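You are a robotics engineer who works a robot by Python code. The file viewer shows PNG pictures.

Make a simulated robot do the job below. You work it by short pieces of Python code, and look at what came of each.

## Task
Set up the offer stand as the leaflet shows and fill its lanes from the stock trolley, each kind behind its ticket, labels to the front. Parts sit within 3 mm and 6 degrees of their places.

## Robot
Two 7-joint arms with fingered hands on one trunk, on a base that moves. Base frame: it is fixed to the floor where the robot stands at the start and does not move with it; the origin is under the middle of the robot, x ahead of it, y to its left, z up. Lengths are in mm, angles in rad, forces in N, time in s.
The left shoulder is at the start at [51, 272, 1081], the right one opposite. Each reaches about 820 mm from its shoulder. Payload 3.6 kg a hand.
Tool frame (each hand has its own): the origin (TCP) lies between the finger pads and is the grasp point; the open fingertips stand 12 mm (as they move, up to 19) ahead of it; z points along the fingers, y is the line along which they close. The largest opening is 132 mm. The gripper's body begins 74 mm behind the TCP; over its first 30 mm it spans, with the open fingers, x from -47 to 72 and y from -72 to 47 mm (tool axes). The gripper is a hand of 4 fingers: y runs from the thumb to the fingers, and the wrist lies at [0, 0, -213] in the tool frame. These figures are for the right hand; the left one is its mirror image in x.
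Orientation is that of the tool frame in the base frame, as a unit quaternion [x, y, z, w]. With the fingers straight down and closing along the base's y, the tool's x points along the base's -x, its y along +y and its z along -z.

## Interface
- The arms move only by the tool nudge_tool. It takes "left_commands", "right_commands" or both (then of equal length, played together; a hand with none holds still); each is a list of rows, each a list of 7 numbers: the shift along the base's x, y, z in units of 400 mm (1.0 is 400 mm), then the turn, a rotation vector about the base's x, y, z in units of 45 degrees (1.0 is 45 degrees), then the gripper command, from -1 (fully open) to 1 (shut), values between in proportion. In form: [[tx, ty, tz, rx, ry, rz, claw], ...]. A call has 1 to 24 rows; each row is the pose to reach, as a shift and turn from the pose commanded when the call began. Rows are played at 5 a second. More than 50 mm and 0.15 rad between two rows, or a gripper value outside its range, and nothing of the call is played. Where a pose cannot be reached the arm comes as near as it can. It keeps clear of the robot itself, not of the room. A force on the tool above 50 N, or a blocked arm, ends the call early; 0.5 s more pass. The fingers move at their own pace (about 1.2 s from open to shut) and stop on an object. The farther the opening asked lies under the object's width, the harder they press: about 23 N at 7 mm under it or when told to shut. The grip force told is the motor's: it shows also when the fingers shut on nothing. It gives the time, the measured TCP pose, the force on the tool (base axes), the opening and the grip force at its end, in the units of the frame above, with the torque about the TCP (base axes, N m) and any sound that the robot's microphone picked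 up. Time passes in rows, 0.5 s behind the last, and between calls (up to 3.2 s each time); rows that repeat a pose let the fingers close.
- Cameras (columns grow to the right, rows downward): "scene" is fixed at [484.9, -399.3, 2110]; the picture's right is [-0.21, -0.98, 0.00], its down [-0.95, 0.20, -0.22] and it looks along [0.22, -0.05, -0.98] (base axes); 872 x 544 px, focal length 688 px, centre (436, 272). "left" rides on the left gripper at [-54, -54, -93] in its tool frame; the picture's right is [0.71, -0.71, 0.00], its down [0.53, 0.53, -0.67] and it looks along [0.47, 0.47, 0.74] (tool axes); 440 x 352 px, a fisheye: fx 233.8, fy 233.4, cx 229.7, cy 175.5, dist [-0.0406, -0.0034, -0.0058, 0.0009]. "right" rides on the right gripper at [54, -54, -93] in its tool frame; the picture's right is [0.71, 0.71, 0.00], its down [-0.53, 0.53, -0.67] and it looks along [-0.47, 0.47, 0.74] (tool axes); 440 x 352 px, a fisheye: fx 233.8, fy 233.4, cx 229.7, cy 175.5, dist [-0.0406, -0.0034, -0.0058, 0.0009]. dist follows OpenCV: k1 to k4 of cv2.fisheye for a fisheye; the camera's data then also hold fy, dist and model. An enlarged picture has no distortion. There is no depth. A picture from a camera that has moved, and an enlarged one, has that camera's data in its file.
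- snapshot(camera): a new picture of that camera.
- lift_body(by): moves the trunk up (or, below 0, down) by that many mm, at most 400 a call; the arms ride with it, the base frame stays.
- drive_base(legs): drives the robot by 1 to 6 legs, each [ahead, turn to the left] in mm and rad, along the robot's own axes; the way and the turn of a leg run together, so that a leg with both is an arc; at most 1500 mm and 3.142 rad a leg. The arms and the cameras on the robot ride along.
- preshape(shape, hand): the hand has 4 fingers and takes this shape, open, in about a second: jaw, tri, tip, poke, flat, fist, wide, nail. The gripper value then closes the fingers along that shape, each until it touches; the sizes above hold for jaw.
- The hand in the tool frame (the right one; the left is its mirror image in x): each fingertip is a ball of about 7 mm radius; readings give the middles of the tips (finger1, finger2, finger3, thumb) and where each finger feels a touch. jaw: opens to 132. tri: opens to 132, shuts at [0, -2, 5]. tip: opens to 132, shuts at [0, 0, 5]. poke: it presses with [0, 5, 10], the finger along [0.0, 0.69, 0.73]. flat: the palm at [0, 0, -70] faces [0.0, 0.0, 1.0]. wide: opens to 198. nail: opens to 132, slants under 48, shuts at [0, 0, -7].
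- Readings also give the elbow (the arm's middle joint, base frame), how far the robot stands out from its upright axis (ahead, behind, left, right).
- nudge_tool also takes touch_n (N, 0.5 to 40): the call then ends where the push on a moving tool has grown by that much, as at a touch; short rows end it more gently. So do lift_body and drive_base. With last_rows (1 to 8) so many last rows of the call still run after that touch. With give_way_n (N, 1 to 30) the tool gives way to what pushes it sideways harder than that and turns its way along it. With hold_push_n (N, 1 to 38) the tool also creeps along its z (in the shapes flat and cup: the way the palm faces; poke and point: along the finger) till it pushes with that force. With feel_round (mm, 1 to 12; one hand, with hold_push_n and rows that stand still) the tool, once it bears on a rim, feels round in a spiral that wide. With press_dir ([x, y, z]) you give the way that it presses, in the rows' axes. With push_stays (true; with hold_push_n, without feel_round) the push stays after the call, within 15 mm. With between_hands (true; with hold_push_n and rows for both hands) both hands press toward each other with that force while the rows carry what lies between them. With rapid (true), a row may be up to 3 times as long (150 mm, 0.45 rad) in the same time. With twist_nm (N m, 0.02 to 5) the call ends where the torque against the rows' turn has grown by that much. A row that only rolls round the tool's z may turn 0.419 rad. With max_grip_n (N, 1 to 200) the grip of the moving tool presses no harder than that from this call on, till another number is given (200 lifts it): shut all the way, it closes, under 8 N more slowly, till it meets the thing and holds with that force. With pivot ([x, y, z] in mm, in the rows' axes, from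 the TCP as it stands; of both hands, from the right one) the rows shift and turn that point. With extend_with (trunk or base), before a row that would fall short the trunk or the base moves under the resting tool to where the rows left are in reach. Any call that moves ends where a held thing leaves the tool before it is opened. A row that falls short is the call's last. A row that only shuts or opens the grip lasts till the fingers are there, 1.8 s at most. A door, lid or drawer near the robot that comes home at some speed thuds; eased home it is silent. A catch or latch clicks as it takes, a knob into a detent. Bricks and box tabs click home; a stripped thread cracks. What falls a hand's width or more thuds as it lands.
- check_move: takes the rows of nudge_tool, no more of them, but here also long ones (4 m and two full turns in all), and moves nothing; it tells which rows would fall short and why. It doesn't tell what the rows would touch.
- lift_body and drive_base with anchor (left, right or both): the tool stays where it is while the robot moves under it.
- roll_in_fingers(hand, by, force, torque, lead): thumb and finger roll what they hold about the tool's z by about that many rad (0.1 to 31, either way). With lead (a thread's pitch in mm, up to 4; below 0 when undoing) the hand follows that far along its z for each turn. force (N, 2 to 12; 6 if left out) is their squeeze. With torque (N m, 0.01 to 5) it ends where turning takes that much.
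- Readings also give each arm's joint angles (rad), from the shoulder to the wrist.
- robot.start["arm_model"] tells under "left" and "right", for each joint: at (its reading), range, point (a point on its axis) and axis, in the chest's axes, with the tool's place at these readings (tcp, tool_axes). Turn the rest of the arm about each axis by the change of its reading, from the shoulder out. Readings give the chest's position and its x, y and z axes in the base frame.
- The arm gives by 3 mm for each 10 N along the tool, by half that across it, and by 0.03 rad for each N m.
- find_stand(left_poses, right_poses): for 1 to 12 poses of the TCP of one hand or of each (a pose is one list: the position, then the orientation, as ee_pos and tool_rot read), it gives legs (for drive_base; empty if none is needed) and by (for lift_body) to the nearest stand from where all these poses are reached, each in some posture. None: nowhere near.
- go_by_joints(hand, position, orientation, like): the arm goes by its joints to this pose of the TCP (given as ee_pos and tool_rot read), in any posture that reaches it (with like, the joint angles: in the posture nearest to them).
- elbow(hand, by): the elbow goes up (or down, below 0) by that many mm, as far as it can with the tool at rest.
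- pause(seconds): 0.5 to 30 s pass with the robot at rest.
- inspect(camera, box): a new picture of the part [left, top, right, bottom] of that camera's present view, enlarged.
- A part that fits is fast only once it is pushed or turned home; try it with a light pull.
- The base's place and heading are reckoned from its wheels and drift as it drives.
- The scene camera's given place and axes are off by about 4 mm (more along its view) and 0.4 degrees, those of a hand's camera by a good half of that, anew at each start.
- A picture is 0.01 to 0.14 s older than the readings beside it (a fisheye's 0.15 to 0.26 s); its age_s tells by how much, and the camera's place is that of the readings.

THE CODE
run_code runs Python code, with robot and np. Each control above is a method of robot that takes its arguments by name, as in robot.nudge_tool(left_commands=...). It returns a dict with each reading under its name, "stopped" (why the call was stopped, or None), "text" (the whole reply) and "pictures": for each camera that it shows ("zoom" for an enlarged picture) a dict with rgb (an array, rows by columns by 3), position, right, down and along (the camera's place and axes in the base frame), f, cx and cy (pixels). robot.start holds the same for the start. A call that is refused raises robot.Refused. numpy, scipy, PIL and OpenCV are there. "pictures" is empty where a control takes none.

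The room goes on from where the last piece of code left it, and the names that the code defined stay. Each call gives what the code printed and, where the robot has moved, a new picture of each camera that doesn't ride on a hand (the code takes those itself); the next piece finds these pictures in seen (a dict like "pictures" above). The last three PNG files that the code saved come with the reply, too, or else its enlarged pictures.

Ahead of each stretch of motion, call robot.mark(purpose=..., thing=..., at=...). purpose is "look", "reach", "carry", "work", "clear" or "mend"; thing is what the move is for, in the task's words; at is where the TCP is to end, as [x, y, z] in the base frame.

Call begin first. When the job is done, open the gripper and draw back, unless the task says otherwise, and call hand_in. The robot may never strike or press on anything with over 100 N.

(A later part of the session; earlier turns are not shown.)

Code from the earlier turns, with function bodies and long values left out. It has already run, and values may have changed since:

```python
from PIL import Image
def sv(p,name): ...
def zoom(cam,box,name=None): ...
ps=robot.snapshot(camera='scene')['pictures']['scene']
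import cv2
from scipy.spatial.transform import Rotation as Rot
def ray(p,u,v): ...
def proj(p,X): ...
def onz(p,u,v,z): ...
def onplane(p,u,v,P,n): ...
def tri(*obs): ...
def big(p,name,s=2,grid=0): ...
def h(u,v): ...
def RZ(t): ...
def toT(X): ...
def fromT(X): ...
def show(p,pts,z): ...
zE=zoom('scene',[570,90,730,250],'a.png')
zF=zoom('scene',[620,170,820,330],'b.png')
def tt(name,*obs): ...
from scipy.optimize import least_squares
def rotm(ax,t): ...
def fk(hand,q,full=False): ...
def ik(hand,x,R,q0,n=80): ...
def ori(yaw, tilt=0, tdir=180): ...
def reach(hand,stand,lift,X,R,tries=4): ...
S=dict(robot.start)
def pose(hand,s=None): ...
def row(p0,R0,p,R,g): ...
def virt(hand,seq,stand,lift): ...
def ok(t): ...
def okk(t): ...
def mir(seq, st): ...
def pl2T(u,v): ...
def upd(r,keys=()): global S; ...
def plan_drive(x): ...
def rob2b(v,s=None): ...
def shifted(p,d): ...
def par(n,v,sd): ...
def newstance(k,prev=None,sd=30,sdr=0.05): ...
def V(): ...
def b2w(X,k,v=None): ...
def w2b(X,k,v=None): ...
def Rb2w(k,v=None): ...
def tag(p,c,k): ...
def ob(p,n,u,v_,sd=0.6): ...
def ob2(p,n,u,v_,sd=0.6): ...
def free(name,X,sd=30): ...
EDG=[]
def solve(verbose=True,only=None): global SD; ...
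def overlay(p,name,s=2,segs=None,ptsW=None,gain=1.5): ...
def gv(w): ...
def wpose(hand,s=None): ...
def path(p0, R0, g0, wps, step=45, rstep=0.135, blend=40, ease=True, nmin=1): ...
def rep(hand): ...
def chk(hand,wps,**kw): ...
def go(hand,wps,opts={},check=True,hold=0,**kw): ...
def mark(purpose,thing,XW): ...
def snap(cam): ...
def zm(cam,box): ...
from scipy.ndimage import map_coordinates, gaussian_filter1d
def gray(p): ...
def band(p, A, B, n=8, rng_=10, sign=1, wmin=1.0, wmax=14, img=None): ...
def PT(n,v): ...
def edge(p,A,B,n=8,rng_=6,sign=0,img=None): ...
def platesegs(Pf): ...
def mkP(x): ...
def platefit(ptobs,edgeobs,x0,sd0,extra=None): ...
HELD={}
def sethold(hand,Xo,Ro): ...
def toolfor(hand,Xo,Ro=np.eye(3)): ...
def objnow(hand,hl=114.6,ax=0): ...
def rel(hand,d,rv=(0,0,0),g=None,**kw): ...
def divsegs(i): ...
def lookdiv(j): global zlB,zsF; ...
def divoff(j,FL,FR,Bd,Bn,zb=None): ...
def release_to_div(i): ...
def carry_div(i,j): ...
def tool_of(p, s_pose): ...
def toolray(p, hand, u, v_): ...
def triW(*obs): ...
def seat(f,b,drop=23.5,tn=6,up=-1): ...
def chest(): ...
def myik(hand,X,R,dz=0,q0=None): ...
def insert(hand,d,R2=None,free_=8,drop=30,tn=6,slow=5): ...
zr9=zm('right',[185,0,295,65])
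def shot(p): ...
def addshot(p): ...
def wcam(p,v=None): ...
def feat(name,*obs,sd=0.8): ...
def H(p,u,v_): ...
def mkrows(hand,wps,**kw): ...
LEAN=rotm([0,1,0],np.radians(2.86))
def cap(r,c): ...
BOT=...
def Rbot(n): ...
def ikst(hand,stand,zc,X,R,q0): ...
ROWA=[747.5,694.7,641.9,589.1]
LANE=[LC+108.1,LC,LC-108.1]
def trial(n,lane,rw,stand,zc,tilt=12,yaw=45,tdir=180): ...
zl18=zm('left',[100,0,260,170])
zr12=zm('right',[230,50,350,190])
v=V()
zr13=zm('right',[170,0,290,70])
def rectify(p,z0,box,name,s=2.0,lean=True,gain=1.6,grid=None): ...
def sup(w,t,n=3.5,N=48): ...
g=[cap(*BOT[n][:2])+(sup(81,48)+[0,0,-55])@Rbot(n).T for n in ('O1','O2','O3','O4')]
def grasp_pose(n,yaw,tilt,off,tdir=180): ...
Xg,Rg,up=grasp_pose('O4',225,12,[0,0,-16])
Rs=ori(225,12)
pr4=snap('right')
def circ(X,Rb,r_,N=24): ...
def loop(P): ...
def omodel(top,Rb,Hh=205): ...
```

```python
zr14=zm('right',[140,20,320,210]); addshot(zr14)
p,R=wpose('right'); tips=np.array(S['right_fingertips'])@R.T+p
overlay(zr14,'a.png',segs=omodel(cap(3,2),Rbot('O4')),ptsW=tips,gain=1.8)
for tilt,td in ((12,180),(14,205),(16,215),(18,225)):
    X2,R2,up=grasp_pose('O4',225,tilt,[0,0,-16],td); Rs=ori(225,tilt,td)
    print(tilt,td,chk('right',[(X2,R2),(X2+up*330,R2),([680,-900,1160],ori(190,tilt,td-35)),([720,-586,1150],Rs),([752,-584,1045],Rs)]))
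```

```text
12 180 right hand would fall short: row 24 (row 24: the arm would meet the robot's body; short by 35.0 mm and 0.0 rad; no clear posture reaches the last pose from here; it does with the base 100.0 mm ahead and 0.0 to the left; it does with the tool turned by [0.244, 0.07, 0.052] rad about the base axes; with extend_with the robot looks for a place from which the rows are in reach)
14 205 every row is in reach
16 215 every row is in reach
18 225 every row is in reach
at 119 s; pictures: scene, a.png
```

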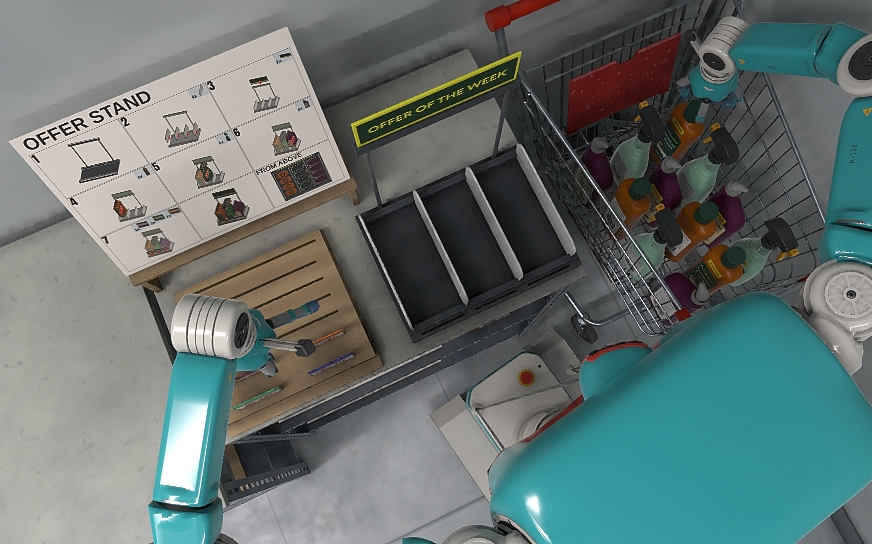

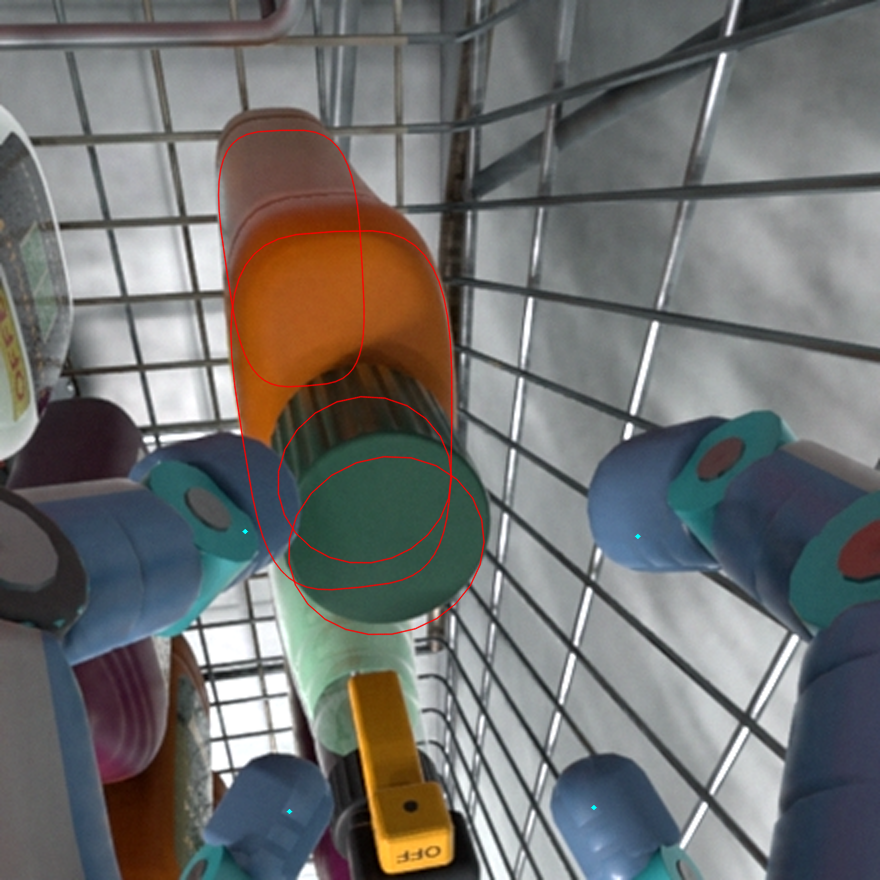

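```python
ob2(zr14,('f','O4'),388,529,1); ob2(zr14,('f','G3n'),418,857,1.5)
ob2(pr4,('f','O3'),112,461,0.6); ob2(pr4,('f','G4n'),78,207,0.8); ob2(pr4,('f','G2n'),155,549,0.6)
ob2(zr13,('f','O4'),146,169,0.8); ob2(zr13,('f','O3'),577,442,0.8); ob2(zr13,('f','G4n'),221,496,0.8); ob2(zr13,('f','G2n'),694,354,0.8); ob2(zr13,('f','G3n'),241,50,0.8)
s=solve(only=('st3','right','left','z')); v=V()
for k in ('O1','O2','O3','O4','G1n','G2n','G3n','G4n'): print(k,PT(('f',k),v),[round(float(SD[f'{k}_{i}']),1) for i in range(3)])
p,R=wpose('right'); tips=np.array(S['right_fingertips'])@R.T+p
overlay(zr14,'a.png',segs=omodel(PT(('f','O4'),v),Rbot('O4')),ptsW=tips,gain=1.8)
overlay(zE,'b.png',s=1,segs=omodel(PT(('f','O3'),v),Rbot('O3'))+omodel(PT(('f','O4'),v),Rbot('O4')),gain=1.5)
overlay(zF,'c.png',s=1,segs=omodel(PT(('f','O2'),v),Rbot('O2'))+omodel(PT(('f','O3'),v),Rbot('O3')),gain=1.5)
```

```text
rms 0.48542519109399784
left_t0=-1.4±0.8, left_r0=-0.6±2.2, left_t1=-0.9±1.3, left_r1=1.3±2.2, left_t2=-0.6±1.3, left_r2=0.3±2.1, right_t0=-0.5±1.0, right_r0=-1.1±2.1, right_t1=0.8±1.5, right_r1=-1.8±1.9, right_t2=-2.0±1.4, right_r2=-2.2±2.1, zr=871.0±1.9, zt=866.3±1.8, zh=1161.8±2.4, zy=876.3±1.9, zd=931.4±1.8, st3_x=-16.1±1.0, st3_y=-5.6±0.9, st3_h=-19.0±2.0
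O1 [  427.8 -1153.3   837. ] [0.6, 0.7, 2.5]
O2 [  527.8 -1153.1   831.6] [0.6, 0.8, 2.1]
O3 [  628.1 -1061.1   827. ] [0.5, 0.6, 1.9]
O4 [  727.8 -1245.3   821.9] [0.7, 0.7, 2.0]
G1n [  387.3 -1241.7   862.2] [0.7, 1.2, 3.0]
G2n [  571.1 -1061.6   854.6] [0.5, 0.6, 2.0]
G3n [  671.2 -1244.3   852.1] [0.6, 0.7, 1.9]
G4n [  773.6 -1141.6   846.5] [0.6, 0.6, 1.9]
at 119 s; pictures: a.png, b.png, c.png
```

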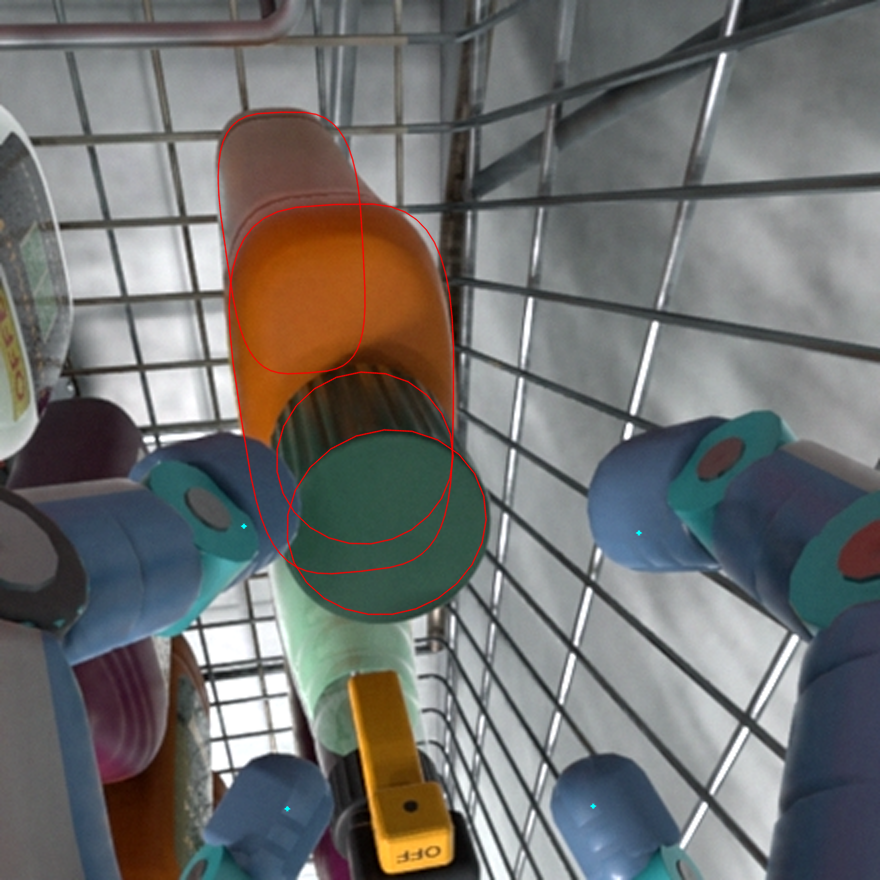

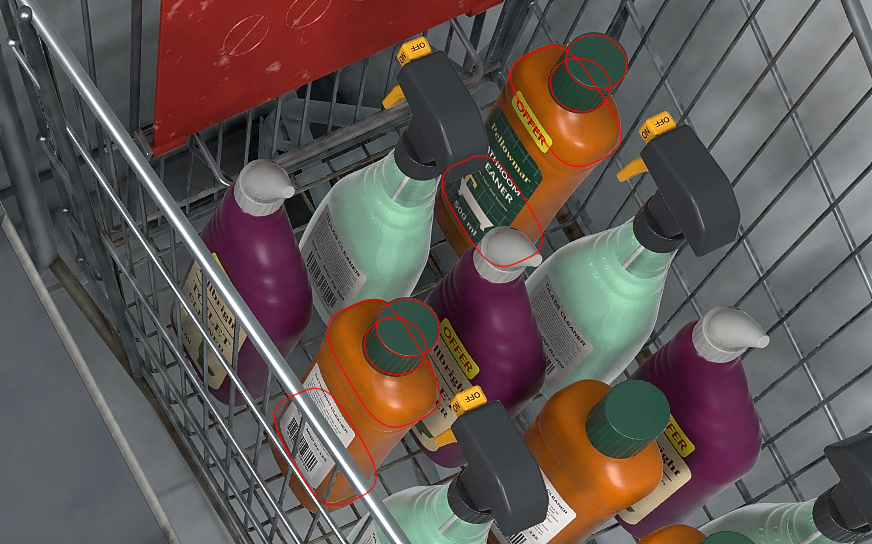

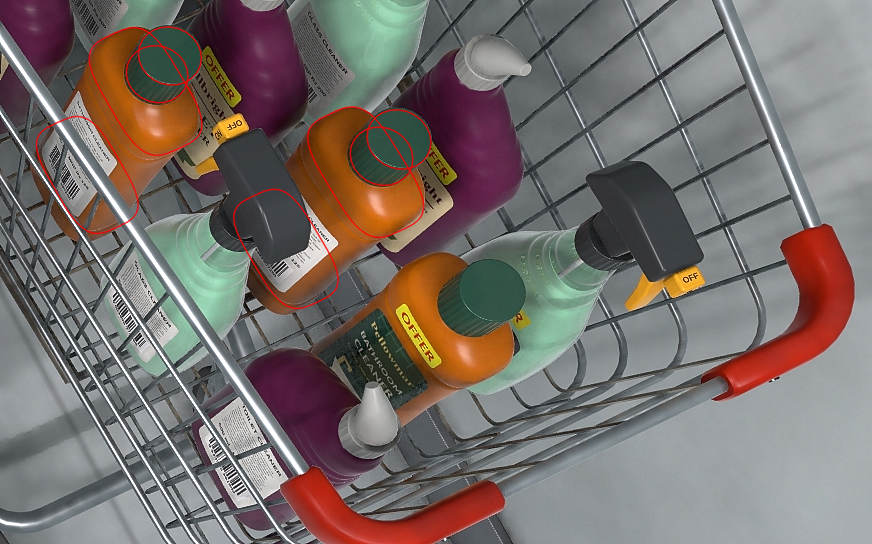

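```python
def cap(r,c): return np.array([427.8+100*r,-1061.1-92.1*c,837-5*r])
HO=225
def topose(n,hand='right'):
    pass
Xg,Rg,up=grasp_pose('O4',225,15,[0,0,-14],212)
r=go('right',[(Xg+up*30,Rg),(Xg,Rg)],step=14,blend=10)
pr5=snap('right'); overlay(pr5,'a.png',segs=omodel(cap(3,2),Rbot('O4'),HO),gain=1.6)
r=rel('right',[0,0,0],g=1,hold=3,ease=False); print(S['right_fingertips'])
pr6=snap('right'); overlay(pr6,'b.png',segs=omodel(cap(3,2),Rbot('O4'),HO),gain=1.6)
```

```text
right W [  725.7 -1243.8   812.9] yaw 134.75 zaxis [  89. -219. -972.] F [ 0.9  1.4 -0.5] M [-36. -22.   0.] w 57.7 gf 0.0 t 120.9
right W [  725.7 -1243.4   812.4] yaw 134.76 zaxis [  87. -218. -972.] F [ 0.6  0.6 -0.4] M [104.  46.  20.] w 33.1 gf 22.8 t 123.1
   left_mean force: [-0.08, 0.05, 0.05]
   right_mean force: [0.18, 0.43, -0.17]
   right_touch: [[19.3, 0.1, 4.5], [-0.3, 18.9, 4.2], [-19.5, -0.1, 4.1], [-0.4, -16.9, 4.8]]
[[21.1, 0.2, 5.4], [0.5, 22.9, 3.6], [-22.0, 0.6, 3.4], [0.2, -21.9, 3.8]]
at 123 s; pictures: scene, a.png, b.png
```

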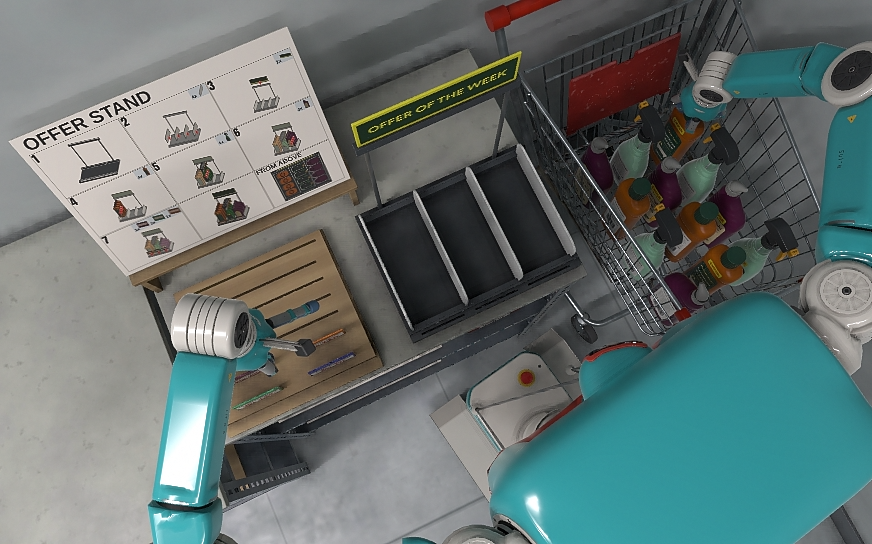

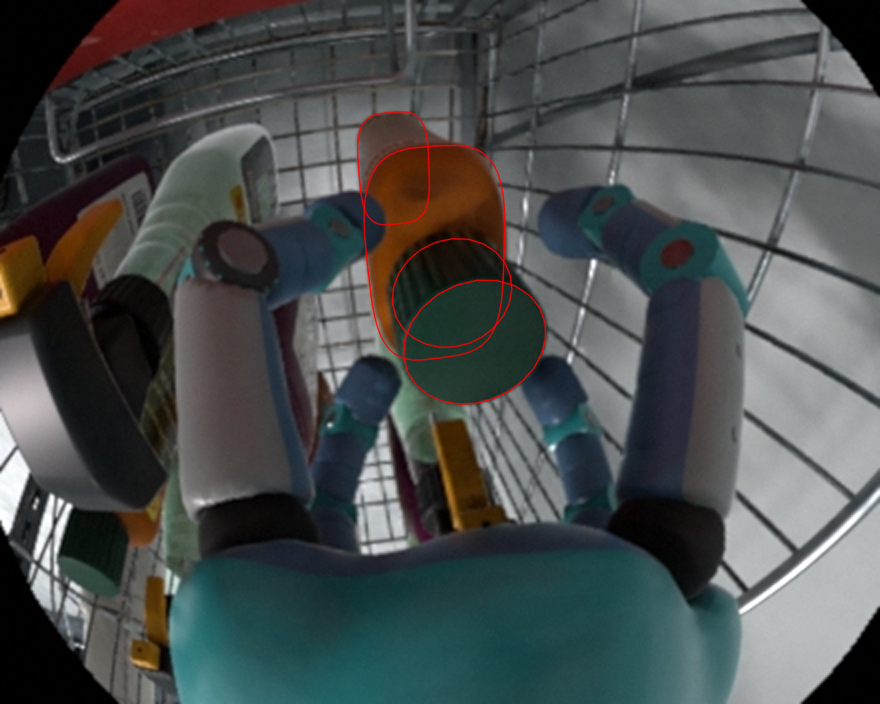

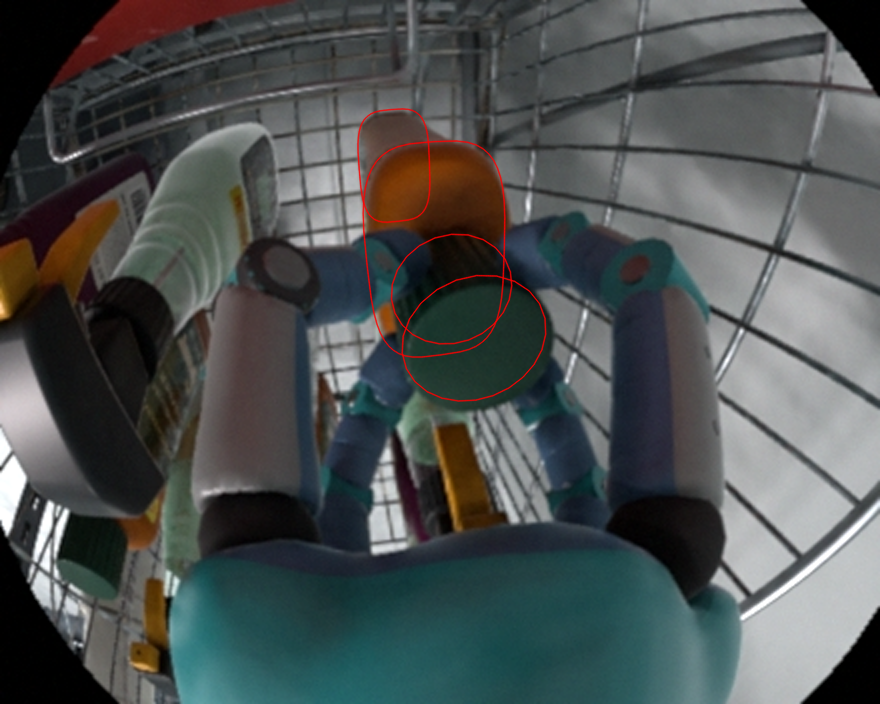

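```python
Rb=Rbot('O4'); sethold('right',cap(3,2)-Rb[:,2]*HO,Rb)
mark('carry','orange bottle',[ROWA[0],LANE[0],1071])
r=rel('right',up*25,step=10,hold=1); print(S['right_fingertips'])
def heldmodel(f=omodel,Hh=None):
    p,R=wpose('right'); t,Q=HELD['right']; X=p+R@t; Ro=R@Q; Hh=Hh or HO
    return f(X+Ro[:,2]*Hh,Ro,Hh)
zr15=zm('right',[150,30,310,220]); overlay(zr15,'a.png',segs=heldmodel(),gain=1.8)
```

```text
right W [  728.  -1243.6   837.5] yaw 134.75 zaxis [  89. -219. -972.] F [-0.3  0.3 -5.9] M [29. -7. 30.] w 33.1 gf 22.9 t 124.5
   right_touch: [[19.0, 0.1, 3.8], [-0.4, 19.0, 4.3], [-19.5, -0.5, 4.7], [0.2, -16.3, 4.0]]
[[22.5, -0.3, 5.4], [0.5, 22.9, 3.6], [-22.0, 0.6, 3.4], [0.2, -21.9, 3.8]]
at 125 s; pictures: scene, a.png
```

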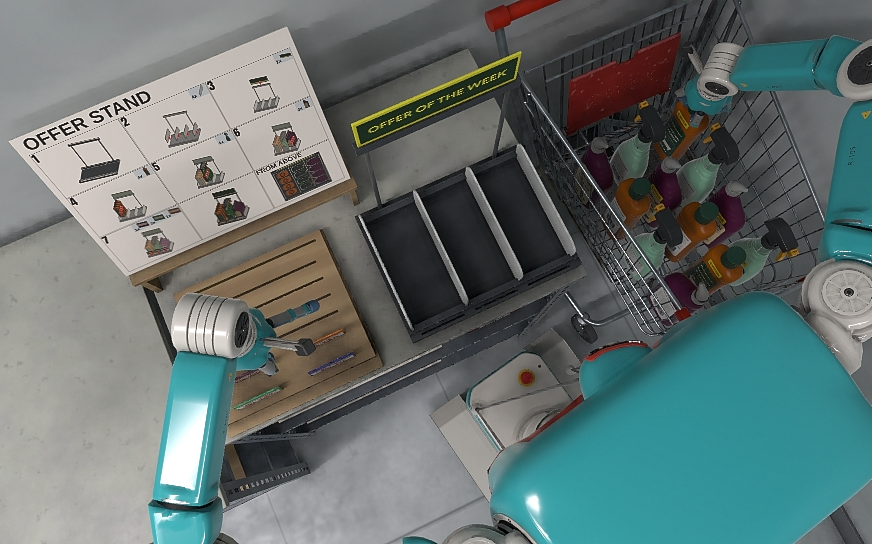

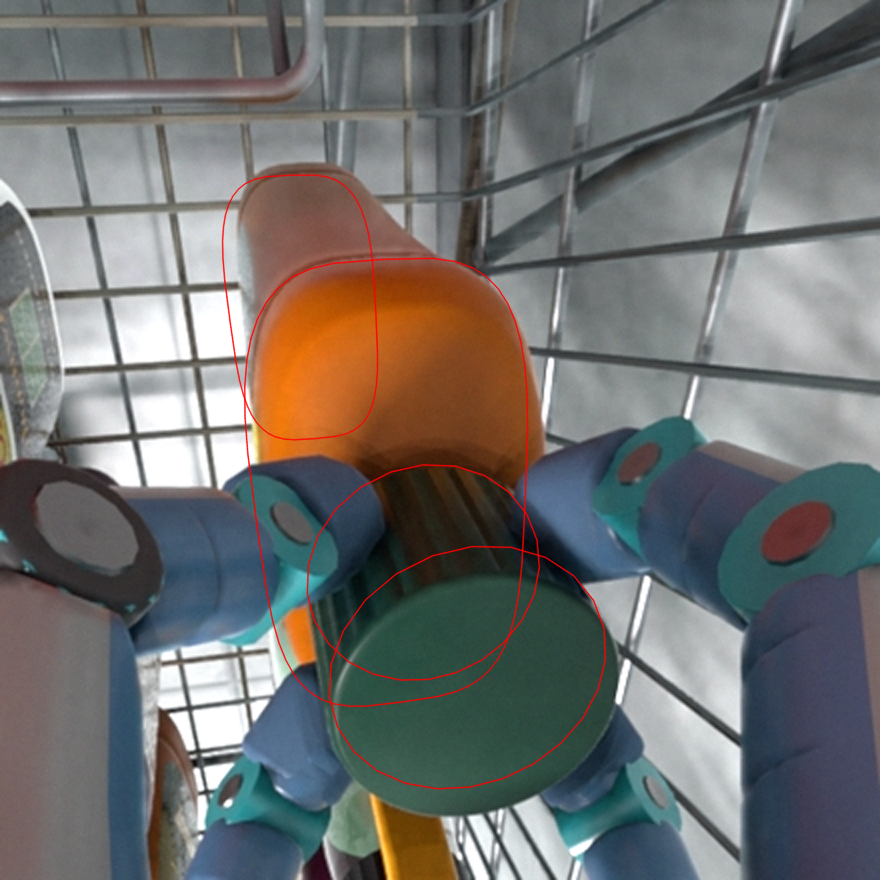

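```python
ZF=857.0
def carry_wps(lane,rw,front=12,zb=25,dl=0):
    p,R=wpose('right'); t,Q=HELD['right']; X=p+R@t; Ro=R@Q; u=LEAN[:,2]
    A1=X+u*((885-X[2])/u[2]); A2=X+u*((960-X[2])/u[2])
    tgt=np.array([ROWA[rw]-front,LANE[lane]+dl,ZF+zb]); am=min(tgt[0]-8,715)
    w=[toolfor('right',A1,Ro),toolfor('right',A2+[0,35,0],Ro)]
    w+=[toolfor('right',[am,min(LANE[lane]-70,-880),955]),toolfor('right',[am,LANE[lane]+dl,953]),toolfor('right',tgt)] if lane<2 else [toolfor('right',[am,LANE[lane]+dl,955]),toolfor('right',tgt)]
    return w
w=carry_wps(0,0)
print(len(mkrows('right',w,step=47,blend=40)))
print(chk('right',w,step=47,blend=40))
```

```text
27
every row is in reach
at 125 s; pictures: scene
```

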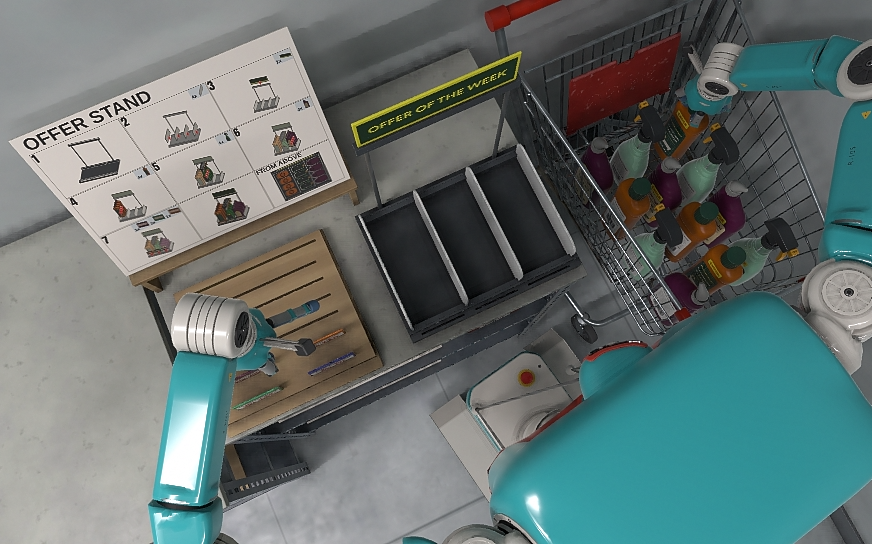

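```python
w2=w[:-2]+[toolfor('right',[718,LANE[0],945])]
r=go('right',w2,step=47,blend=40); objnow('right',40,1)
def scbox(X,wd=110,up_=0.5):
    uv=proj(wcam(ps),X)[0]; return [uv[0]-wd/2,uv[1]-wd*0.312,uv[0]+wd/2,uv[1]+wd*0.312]
def looks(gain=1.6,f=omodel,Hh=None,extra=[]):
    global zrH,zsH
    p,R=wpose('right'); t,Q=HELD['right']; X=p+R@t
    zrH=zm('right',[150,20,320,220]); overlay(zrH,'a.png',segs=heldmodel(f,Hh)+extra,gain=gain)
    zsH=zm('scene',scbox(X+[0,0,70],150)); overlay(zsH,'b.png',s=1,segs=heldmodel(f,Hh)+extra,gain=1.3)
looks()
```

```text
Traceback (most recent call last):
  File "code83", line 3, in <module>
    r=go('right',w2,step=47,blend=40); objnow('right',40,1)
  File "code29", line 48, in go
    assert len(rows)<=24,len(rows)
           ^^^^^^^^^^^^^
AssertionError: 26
at 125 s; pictures: none, as the robot has not moved
```

```python
def carry_wps(lane,a,zb=945,lift1=885,da=6):
    p,R=wpose('right'); t,Q=HELD['right']; X=p+R@t; Ro=R@Q; u=LEAN[:,2]
    A1=X+u*((lift1-X[2])/u[2])+[da,0,0]; A2=X+u*((962-X[2])/u[2])+[da,30,0]
    return [toolfor('right',A1,Ro),toolfor('right',A2,Ro),toolfor('right',[a,LANE[lane],zb])]
w=carry_wps(0,718)
r=go('right',w,step=47,blend=45); objnow('right',40,1)
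def scbox(X,wd=110):
    uv=proj(wcam(ps),X)[0]; return [uv[0]-wd/2,uv[1]-wd*0.312,uv[0]+wd/2,uv[1]+wd*0.312]
def looks(gain=1.6,f=omodel,Hh=None,extra=[]):
    global zrH,zsH
    p,R=wpose('right'); t,Q=HELD['right']; X=p+R@t
    zrH=zm('right',[150,20,320,220]); overlay(zrH,'a.png',segs=heldmodel(f,Hh)+extra,gain=gain)
    zsH=zm('scene',scbox(X+[0,0,70],150)); overlay(zsH,'b.png',s=1,segs=heldmodel(f,Hh)+extra,gain=1.3)
looks()
```

```text
right W [ 716.7 -592.  1160.2] yaw -135.46 zaxis [ 214.  135. -967.] F [-0.3  0.6 -6.1] M [-68.  59. -50.] w 33.2 gf 23.4 t 129.2
   right_touch: [[19.0, -0.6, 3.8], [0.1, 18.9, 3.7], [-18.0, 0.1, 4.8], [-0.1, -16.8, 4.0]]
obj [ 717.7 -590.4  944.9] rpy [-0.01, 0.24, -0.07] ends [ 717.7 -630.4  944.9] [ 717.8 -550.4  944.9]
at 130 s; pictures: scene, a.png, b.png
```

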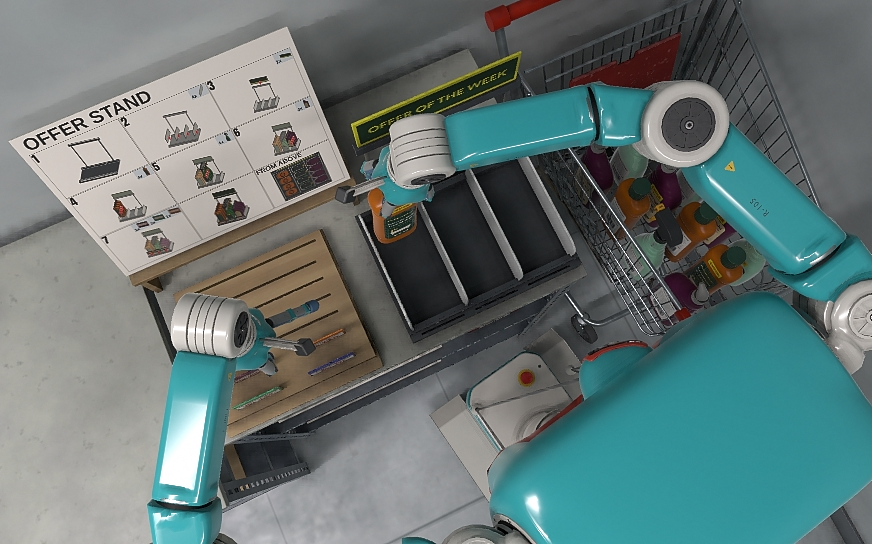

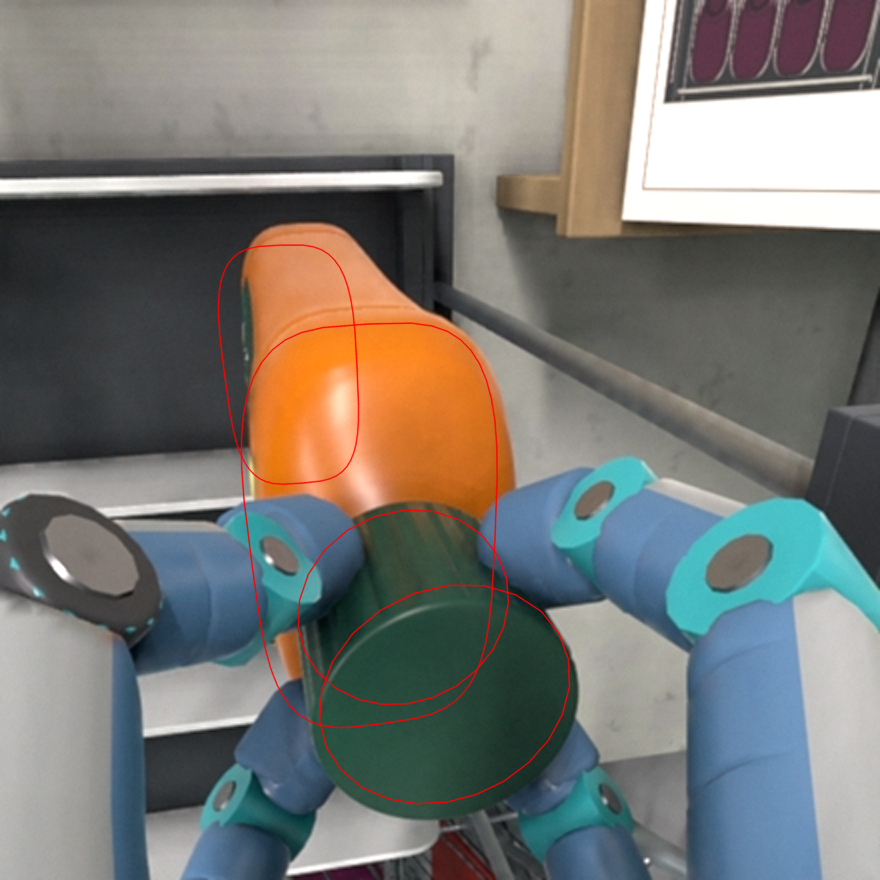

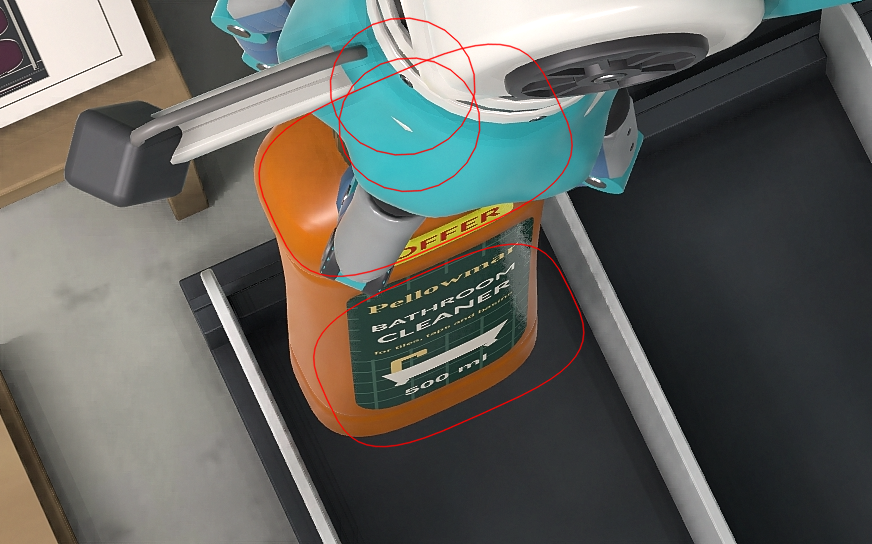

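```python
from scipy.spatial import cKDTree
from scipy.interpolate import PchipInterpolator
SHP={'O':dict(z=np.array([0,3,9,25,90,150,168,180,189,195.]),w=np.array([70,76,80,80,77,80,80,73,58,37.]),t=np.array([38,44,47,47,45,47,47,45,41,36.]),c=np.zeros(10),n=3.2)}
def surf(sh,z,th):
    w=np.interp(z,sh['z'],sh['w']); t=np.interp(z,sh['z'],sh['t']); c=np.interp(z,sh['z'],sh['c']); n=sh['n']
    n=2+(n-2)*np.clip((w-t)/20,0,1)
    return np.stack([t/2*np.sign(np.cos(th))*np.abs(np.cos(th))**(2/n),c+w/2*np.sign(np.sin(th))*np.abs(np.sin(th))**(2/n),z],-1)
def colmap(p,kind):
    rgb=cv2.GaussianBlur(np.asarray(p['rgb']).astype(np.float32),(0,0),0.8); r,g,b=rgb[...,0],rgb[...,1],rgb[...,2]
    if kind=='O': return np.clip(r-0.5*g-0.5*b,0,45)
    if kind=='P': return np.clip(0.5*(r+b)-g,0,22)*2
    if kind=='G': return np.clip(g-25,0,70)*0.6
def contour(c,shape,sh,X,R,step=8):
    zz=np.unique(np.r_[sh['z'],np.arange(0,sh['z'][-1],3.)]); th=np.linspace(0,2*np.pi,120,endpoint=False)+0.01
    Z,T=np.meshgrid(zz,th,indexing='ij'); uv=proj(c,X+surf(sh,Z.ravel(),T.ravel())@R.T); U=uv.reshape(len(zz),-1,2)
    pad=40; m=np.zeros((shape[0]+2*pad,shape[1]+2*pad),np.uint8)
    for i in range(len(zz)-1): cv2.fillConvexPoly(m,cv2.convexHull(np.round((np.vstack([U[i],U[i+1]])+pad)*8).astype(np.int32)),255,8,3)
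    cs=max(cv2.findContours(m,cv2.RETR_EXTERNAL,cv2.CHAIN_APPROX_NONE)[0],key=len)[:,0].astype(float)-pad
    sm=gaussian_filter1d(cs,4,axis=0,mode='wrap'); d=np.roll(sm,-1,0)-np.roll(sm,1,0); nn=np.stack([-d[:,1],d[:,0]],1); nn/=np.linalg.norm(nn,axis=1)[:,None]+1e-9
    if np.mean(np.sum(nn*(cs-cs.mean(0)),1))<0: nn=-nn
    cs,nn=cs[::step],nn[::step]; ok_=(cs[:,0]>4)&(cs[:,1]>4)&(cs[:,0]<shape[1]-5)&(cs[:,1]<shape[0]-5); cs,nn=cs[ok_],nn[ok_]
    idx=cKDTree(uv).query(cs+nn*2.0)[1]
    return Z.ravel()[idx],T.ravel()[idx],uv[idx],nn
def search(B,uv,nn,rg,thr=3.0):
    s=np.arange(-rg,rg+.01,0.25); out=[];ok_=[]
    for q,n in zip(uv,nn):
        pr_=np.mean([map_coordinates(B,[q[1]+s*n[1]+k*n[0],q[0]+s*n[0]-k*n[1]],order=1,mode='nearest') for k in (-1.5,0,1.5)],0)
        dg=-gaussian_filter1d(pr_,4,order=1)*4; i=(dg*(1-0.3*(s/rg)**2)).argmax(); out.append(q+n*s[i]); ok_.append(dg[i]>thr and 0<i<len(s)-1)
    return np.array(out),np.array(ok_)
def vcfg(p,zmax=180,zmin=0,mask=None,sd=1.0,kind=None): return dict(p=p,zmax=zmax,zmin=zmin,mask=mask,sd=sd,kind=kind)
def corr(kind,V_,X,R,rgmm):
    sh=SHP[kind]; p=V_['p']; c=V_['c']; 
    z,th,uv,nn=contour(c,p['rgb'].shape,sh,X,R,step=V_.get('step',6))
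    pxmm=c['f']/max(((X+R[:,2]*80-c['position'])@c['along']),50)
    e,ok_=search(V_['B'],uv,nn,max(3,rgmm*pxmm)); ok_&=(z<=V_['zmax'])&(z>=V_['zmin'])
    if V_['mask'] is not None: ok_&=V_['mask'](e,z,nn)
    return z[ok_],th[ok_],e[ok_],nn[ok_]
def bfit(kind,views,X0,R0,pivot,pts_=(),sdp=(2,2,1.5),sdr=(0.08,0.08,0.08),rgs=(12,6,3,2),verbose=True):
    # pose = small shift of the gripped point (pivot, bottle frame) and a turn about it
    sh=SHP[kind]; piv=np.array(pivot,float); P0=X0+R0@piv; sd=np.r_[sdp,sdr]
    for V_ in views: V_['c']=wcam(V_['p']); V_['B']=colmap(V_['p'],V_['kind'] or kind)
    cams=[wcam(o[0]) for o in pts_]
    def pose_(x): R=Rot.from_rotvec(x[3:]).as_matrix()@R0; return P0+x[:3]-R@piv,R
    x=np.zeros(6)
    for rg in rgs:
        X,R=pose_(x); CC=[corr(kind,V_,X,R,rg) for V_ in views]
        def res(x):
            X,R=pose_(x); r=[x/sd]
            for V_,(z,th,e,nn) in zip(views,CC):
                if len(z): r.append(np.sum((proj(V_['c'],X+surf(sh,z,th)@R.T)-e)*nn,1)/(V_['sd']*max(1,rg/3)*1.5))
            for c,(p,q,uv,s_) in zip(cams,pts_): r.append((proj(c,X+R@np.array(q,float))[0]-uv)/s_)
            return np.concatenate(r)
        s=least_squares(res,x,x_scale=sd,loss='cauchy',f_scale=1.5); x=s.x
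    X,R=pose_(x)
    for V_,cc in zip(views,CC): V_['cc']=cc
    if verbose: print('base',X,'rpy',np.round(Rot.from_matrix(R).as_euler('xyz',degrees=True),1).tolist(),'grip shift',x[:3],'n',[len(c[0]) for c in CC],'med res %.2f'%np.median(np.abs(s.fun[6:])))
    return X,R
def bshow(kind,V_,X,R,name,s=1,gain=1.4,extra=[],crop=None):
    p=V_['p']; c=wcam(p); im=cv2.resize(np.clip(np.asarray(p['rgb']).astype(float)*gain,0,255).astype(np.uint8),None,fx=s,fy=s,interpolation=cv2.INTER_CUBIC)
    z,th,uv,nn=contour(c,p['rgb'].shape,SHP[kind],X,R,step=3)
    P=lambda q:tuple(np.round(((np.array(q)+.5)*s-.5)*16).astype(int).tolist())
    for q in uv: cv2.circle(im,P(q),14,(0,255,255),-1,cv2.LINE_AA,4)
    for q in V_.get('cc',[[],[],[]])[2]: cv2.circle(im,P(q),24,(255,0,0),-1,cv2.LINE_AA,4)
    for A,B in extra: a,b=proj(c,[A,B]); cv2.line(im,P(a),P(b),(255,255,0),1,cv2.LINE_AA,4)
    if name: Image.fromarray(im).save(name)
    return im
def heldpose(hand='right'):
    p,R=wpose(hand); t,Q=HELD[hand]; return p+R@t,R@Q
X0,R0=heldpose()
Vh=vcfg(zrH,zmax=185); Vs=vcfg(zsH,zmax=180,sd=1.5)
X,R=bfit('O',[Vh,Vs],X0,R0,[0,0,211],pts_=[(zrH,[0,0,HO],np.array(h(449,711)),1.5)])
bshow('O',Vh,X,R,'a.png',2,extra=circ(X+R[:,2]*HO,R,18)); bshow('O',Vs,X,R,'b.png');
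```

```text
base [ 720.5 -583.4  946.3] rpy [1.9, -0.1, 1.1] grip shift [ 1.8 -0.1  1.3] n [44, 87] med res 0.65
at 130 s; pictures: a.png, b.png
```

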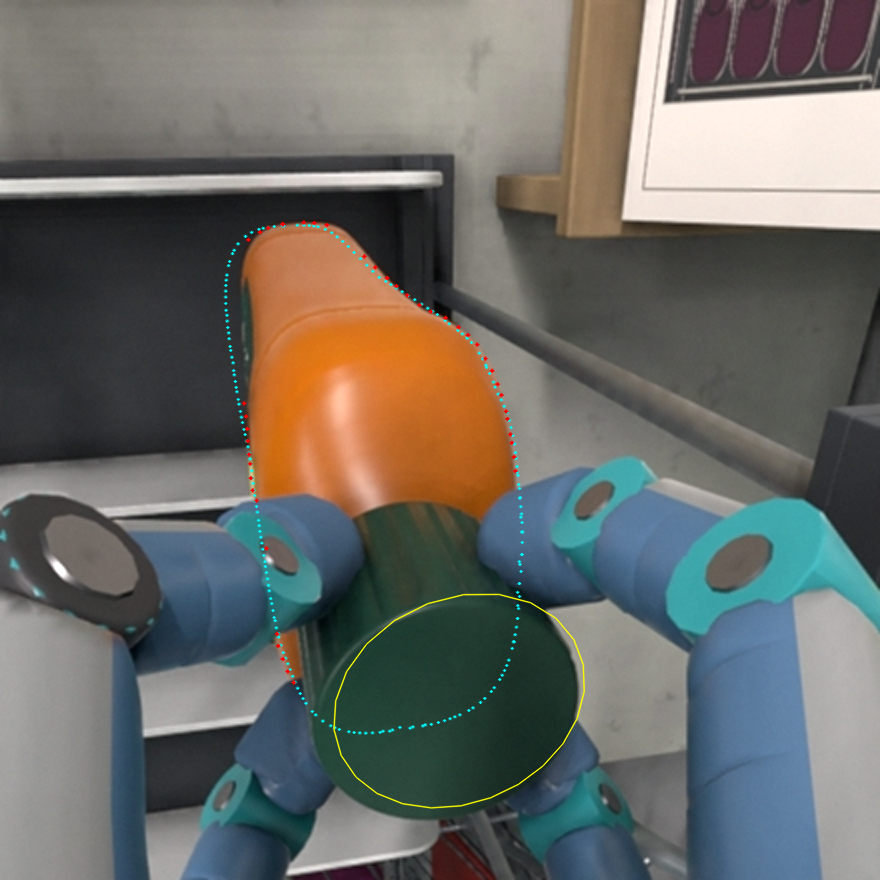

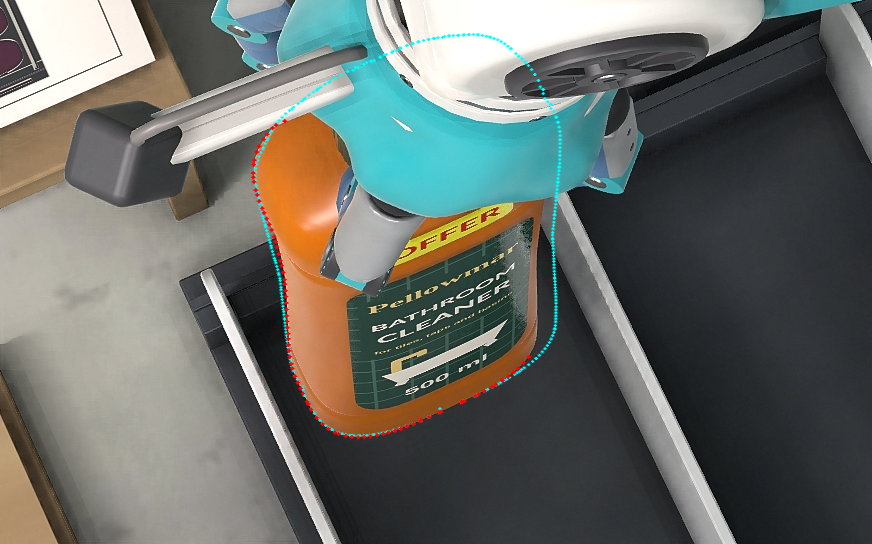

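```python
def shapefit(kind,fixed,freeviews,X0,R0,pivot,pts_=(),rgs=(6,4,3,2,1.5),fitc=False,sdw=4):
    sh0={k:np.copy(v_) for k,v_ in SHP[kind].items()}; K=len(sh0['z']); piv=np.array(pivot,float)
    P0=X0+R0@piv if X0 is not None else None
    for V_ in [f[0] for f in fixed]+freeviews: V_['c']=wcam(V_['p']); V_['B']=colmap(V_['p'],V_['kind'] or kind)
    cams=[wcam(o[0]) for o in pts_]
    sd=np.r_[[2,2,1.5,.08,.08,.08],[sdw]*(2*K),[sdw if fitc else 1e-3]*K,0.6,8]
    def unpack(x):
        sh=dict(sh0); sh['w']=sh0['w']+x[6:6+K]; sh['t']=sh0['t']+x[6+K:6+2*K]; sh['c']=sh0['c']+x[6+2*K:6+3*K]; sh['n']=sh0['n']+x[-2]
        sh['z']=sh0['z']+x[-1]*np.clip((100-sh0['z'])/75,0,1)
        if X0 is None: return sh,None,None
        R=Rot.from_rotvec(x[3:6]).as_matrix()@R0; return sh,P0+x[:3]-R@piv,R
    x=np.zeros(len(sd))
    for rg in rgs:
        sh,X,R=unpack(x); SHP[kind]=sh; allv=fixed+[(V_,None,None) for V_ in freeviews]
        CC=[corr(kind,V_,X if Xf is None else Xf,R if Rf is None else Rf,rg) for V_,Xf,Rf in allv]; zs_=sh['z']
        def res(x):
            sh,X,R=unpack(x); r=[x/sd,np.diff(x[6:6+K])/2,np.diff(x[6+K:6+2*K])/2]
            for (V_,Xf,Rf),(z,th,e,nn) in zip(allv,CC):
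                if len(z): r.append(np.sum((proj(V_['c'],(X if Xf is None else Xf)+surf(sh,np.interp(z,zs_,sh['z']),th)@(R if Rf is None else Rf).T)-e)*nn,1)/(V_['sd']*max(1,rg/2)*1.5))
            for c,(p,q,uv,s_) in zip(cams,pts_): r.append((proj(c,X+R@np.array(q,float))[0]-uv)/s_)
            return np.concatenate(r)
        s=least_squares(res,x,x_scale=sd,loss='cauchy',f_scale=1.5,max_nfev=12); x=s.x
    sh,X,R=unpack(x); SHP[kind]=sh
    for (V_,_,_),cc in zip(allv,CC): V_['cc']=cc
    print(sh,'n',[len(c[0]) for c in CC],'med %.2f'%np.median(np.abs(s.fun[len(sd):])))
    if X is not None: print('base',X,np.round(Rot.from_matrix(R).as_euler('xyz',degrees=True),1),x[:3])
    return X,R
def tpose(n,Hh): Rb=Rbot(n); return cap(*BOT[n][:2])-Rb[:,2]*Hh,Rb
SHP['O']['n']=2.8; SHP['O']['w']=np.array([66,72,76,77,75,80,80,73,58,37.]); SHP['O']['t']=np.array([36,42,45,46,45,47,47,45,41,36.])
fx=[(vcfg(p,zmax=186,sd=sd_),*tpose(n,HO)) for p,n,sd_ in [(zr14,'O4',1),(zr9,'O2',.7),(zr9,'O3',.7),(zr9,'O4',.7),(zr13,'O4',.7),(zr13,'O3',.7),(zE,'O3',1.5),(zE,'O4',1.5),(zF,'O2',1.5),(zF,'O3',1.5),(zF,'O1',1.5)]]
R0b=rotm([1,0,0],np.radians(2))@rotm([0,1,0],np.radians(-1.2))@R0; X0b=X0+R0[:,2]*211-R0b[:,2]*211
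X,R=shapefit('O',fx,[Vh,Vs],X0b,R0b,[0,0,211],pts_=[(zrH,[0,0,HO],np.array(h(447,711)),1.0)])
bshow('O',Vh,X,R,'a.png',2,extra=circ(X+R[:,2]*HO,R,18)); bshow('O',Vs,X,R,'b.png'); bshow('O',*fx[8],'c.png');
```

```text
{'z': array([-11.1,  -8.1,  -2.1,  13.9,  88.5, 150. , 168. , 180. , 189. , 195. ]), 'w': array([65.5, 71.4, 75.2, 74.6, 70.4, 76.1, 80.2, 76.1, 59.8, 38.5]), 't': array([36. , 42.1, 45.1, 44.1, 46.4, 49. , 48. , 43.6, 39.7, 35. ]), 'c': array([ 0., -0.,  0., -0., -0.,  0., -0.,  0.,  0., -0.]), 'n': np.float64(3.0384941036051347)} n [44, 28, 25, 33, 32, 26, 48, 44, 42, 47, 48, 51, 72] med 0.40
base [ 725.4 -581.8  946. ] [ 2.3 -1.7 -1.4] [0.2 0.2 0.9]
at 130 s; pictures: a.png, b.png, c.png
```

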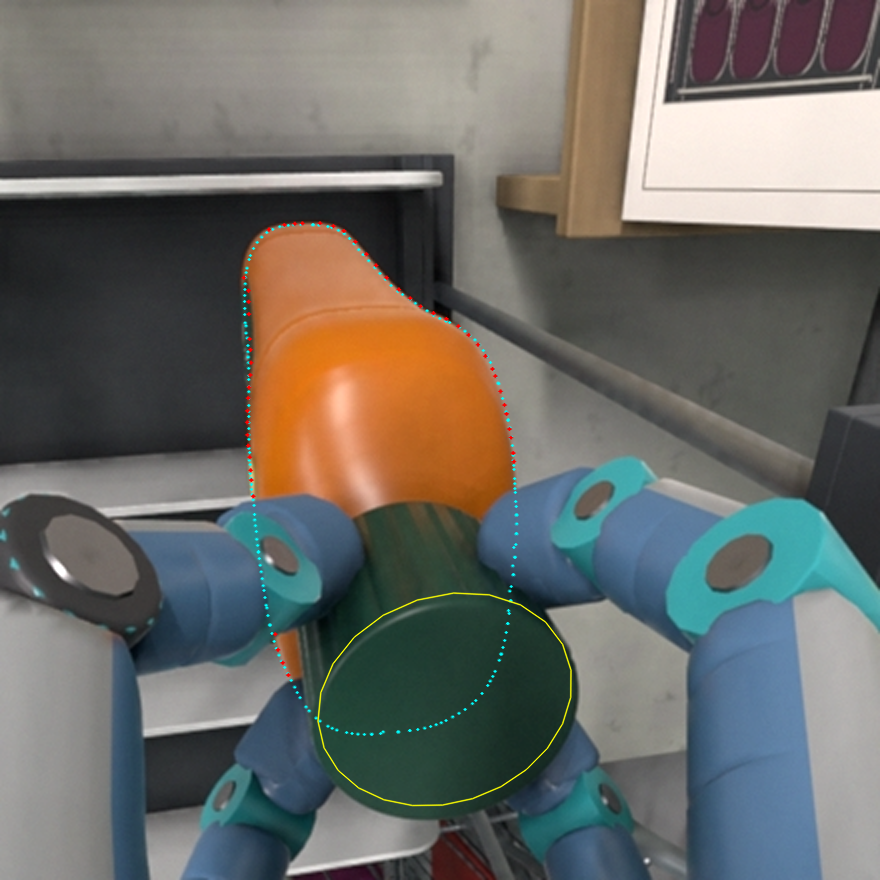

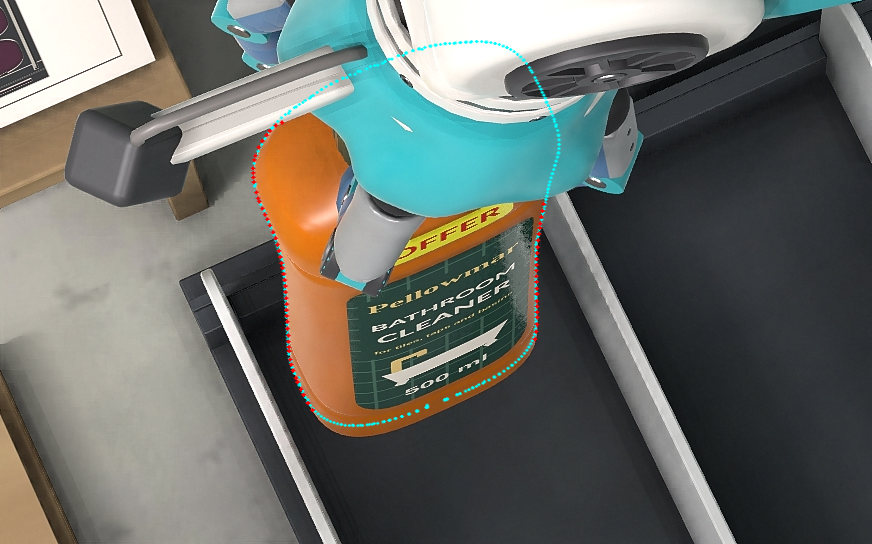

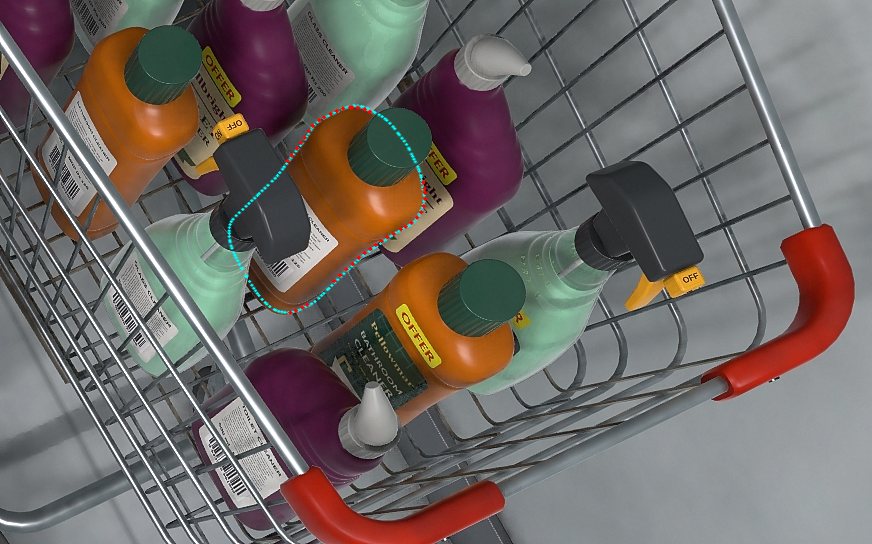

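```python
X,R=shapefit('O',fx,[Vh,Vs],X,R,[0,0,211],pts_=[(zrH,[0,0,HO],np.array(h(447,711)),1.0)],rgs=(8,6,5,4,3,2,1.5))
bshow('O',Vh,X,R,'a.png',2,extra=circ(X+R[:,2]*HO,R,18)); bshow('O',Vs,X,R,'b.png'); bshow('O',*fx[9],'c.png');
```

```text
{'z': array([ -9.2,  -6.2,  -0.2,  15.8,  88.8, 150. , 168. , 180. , 189. , 195. ]), 'w': array([65.5, 71.4, 75.1, 74.6, 70.5, 76.1, 79.8, 76.7, 60.1, 38.7]), 't': array([35.7, 41.6, 44.5, 43.5, 46.3, 49.3, 48.1, 42.8, 40.2, 35.4]), 'c': array([ 0., -0.,  0., -0., -0.,  0., -0.,  0.,  0., -0.]), 'n': np.float64(3.0653138234703876)} n [40, 26, 19, 28, 24, 24, 42, 43, 37, 42, 48, 41, 58] med 0.36
base [ 726.8 -582.7  947.2] [ 1.9 -2.2 -0.6] [-0.3  0.4  1.1]
at 130 s; pictures: a.png, b.png, c.png
```

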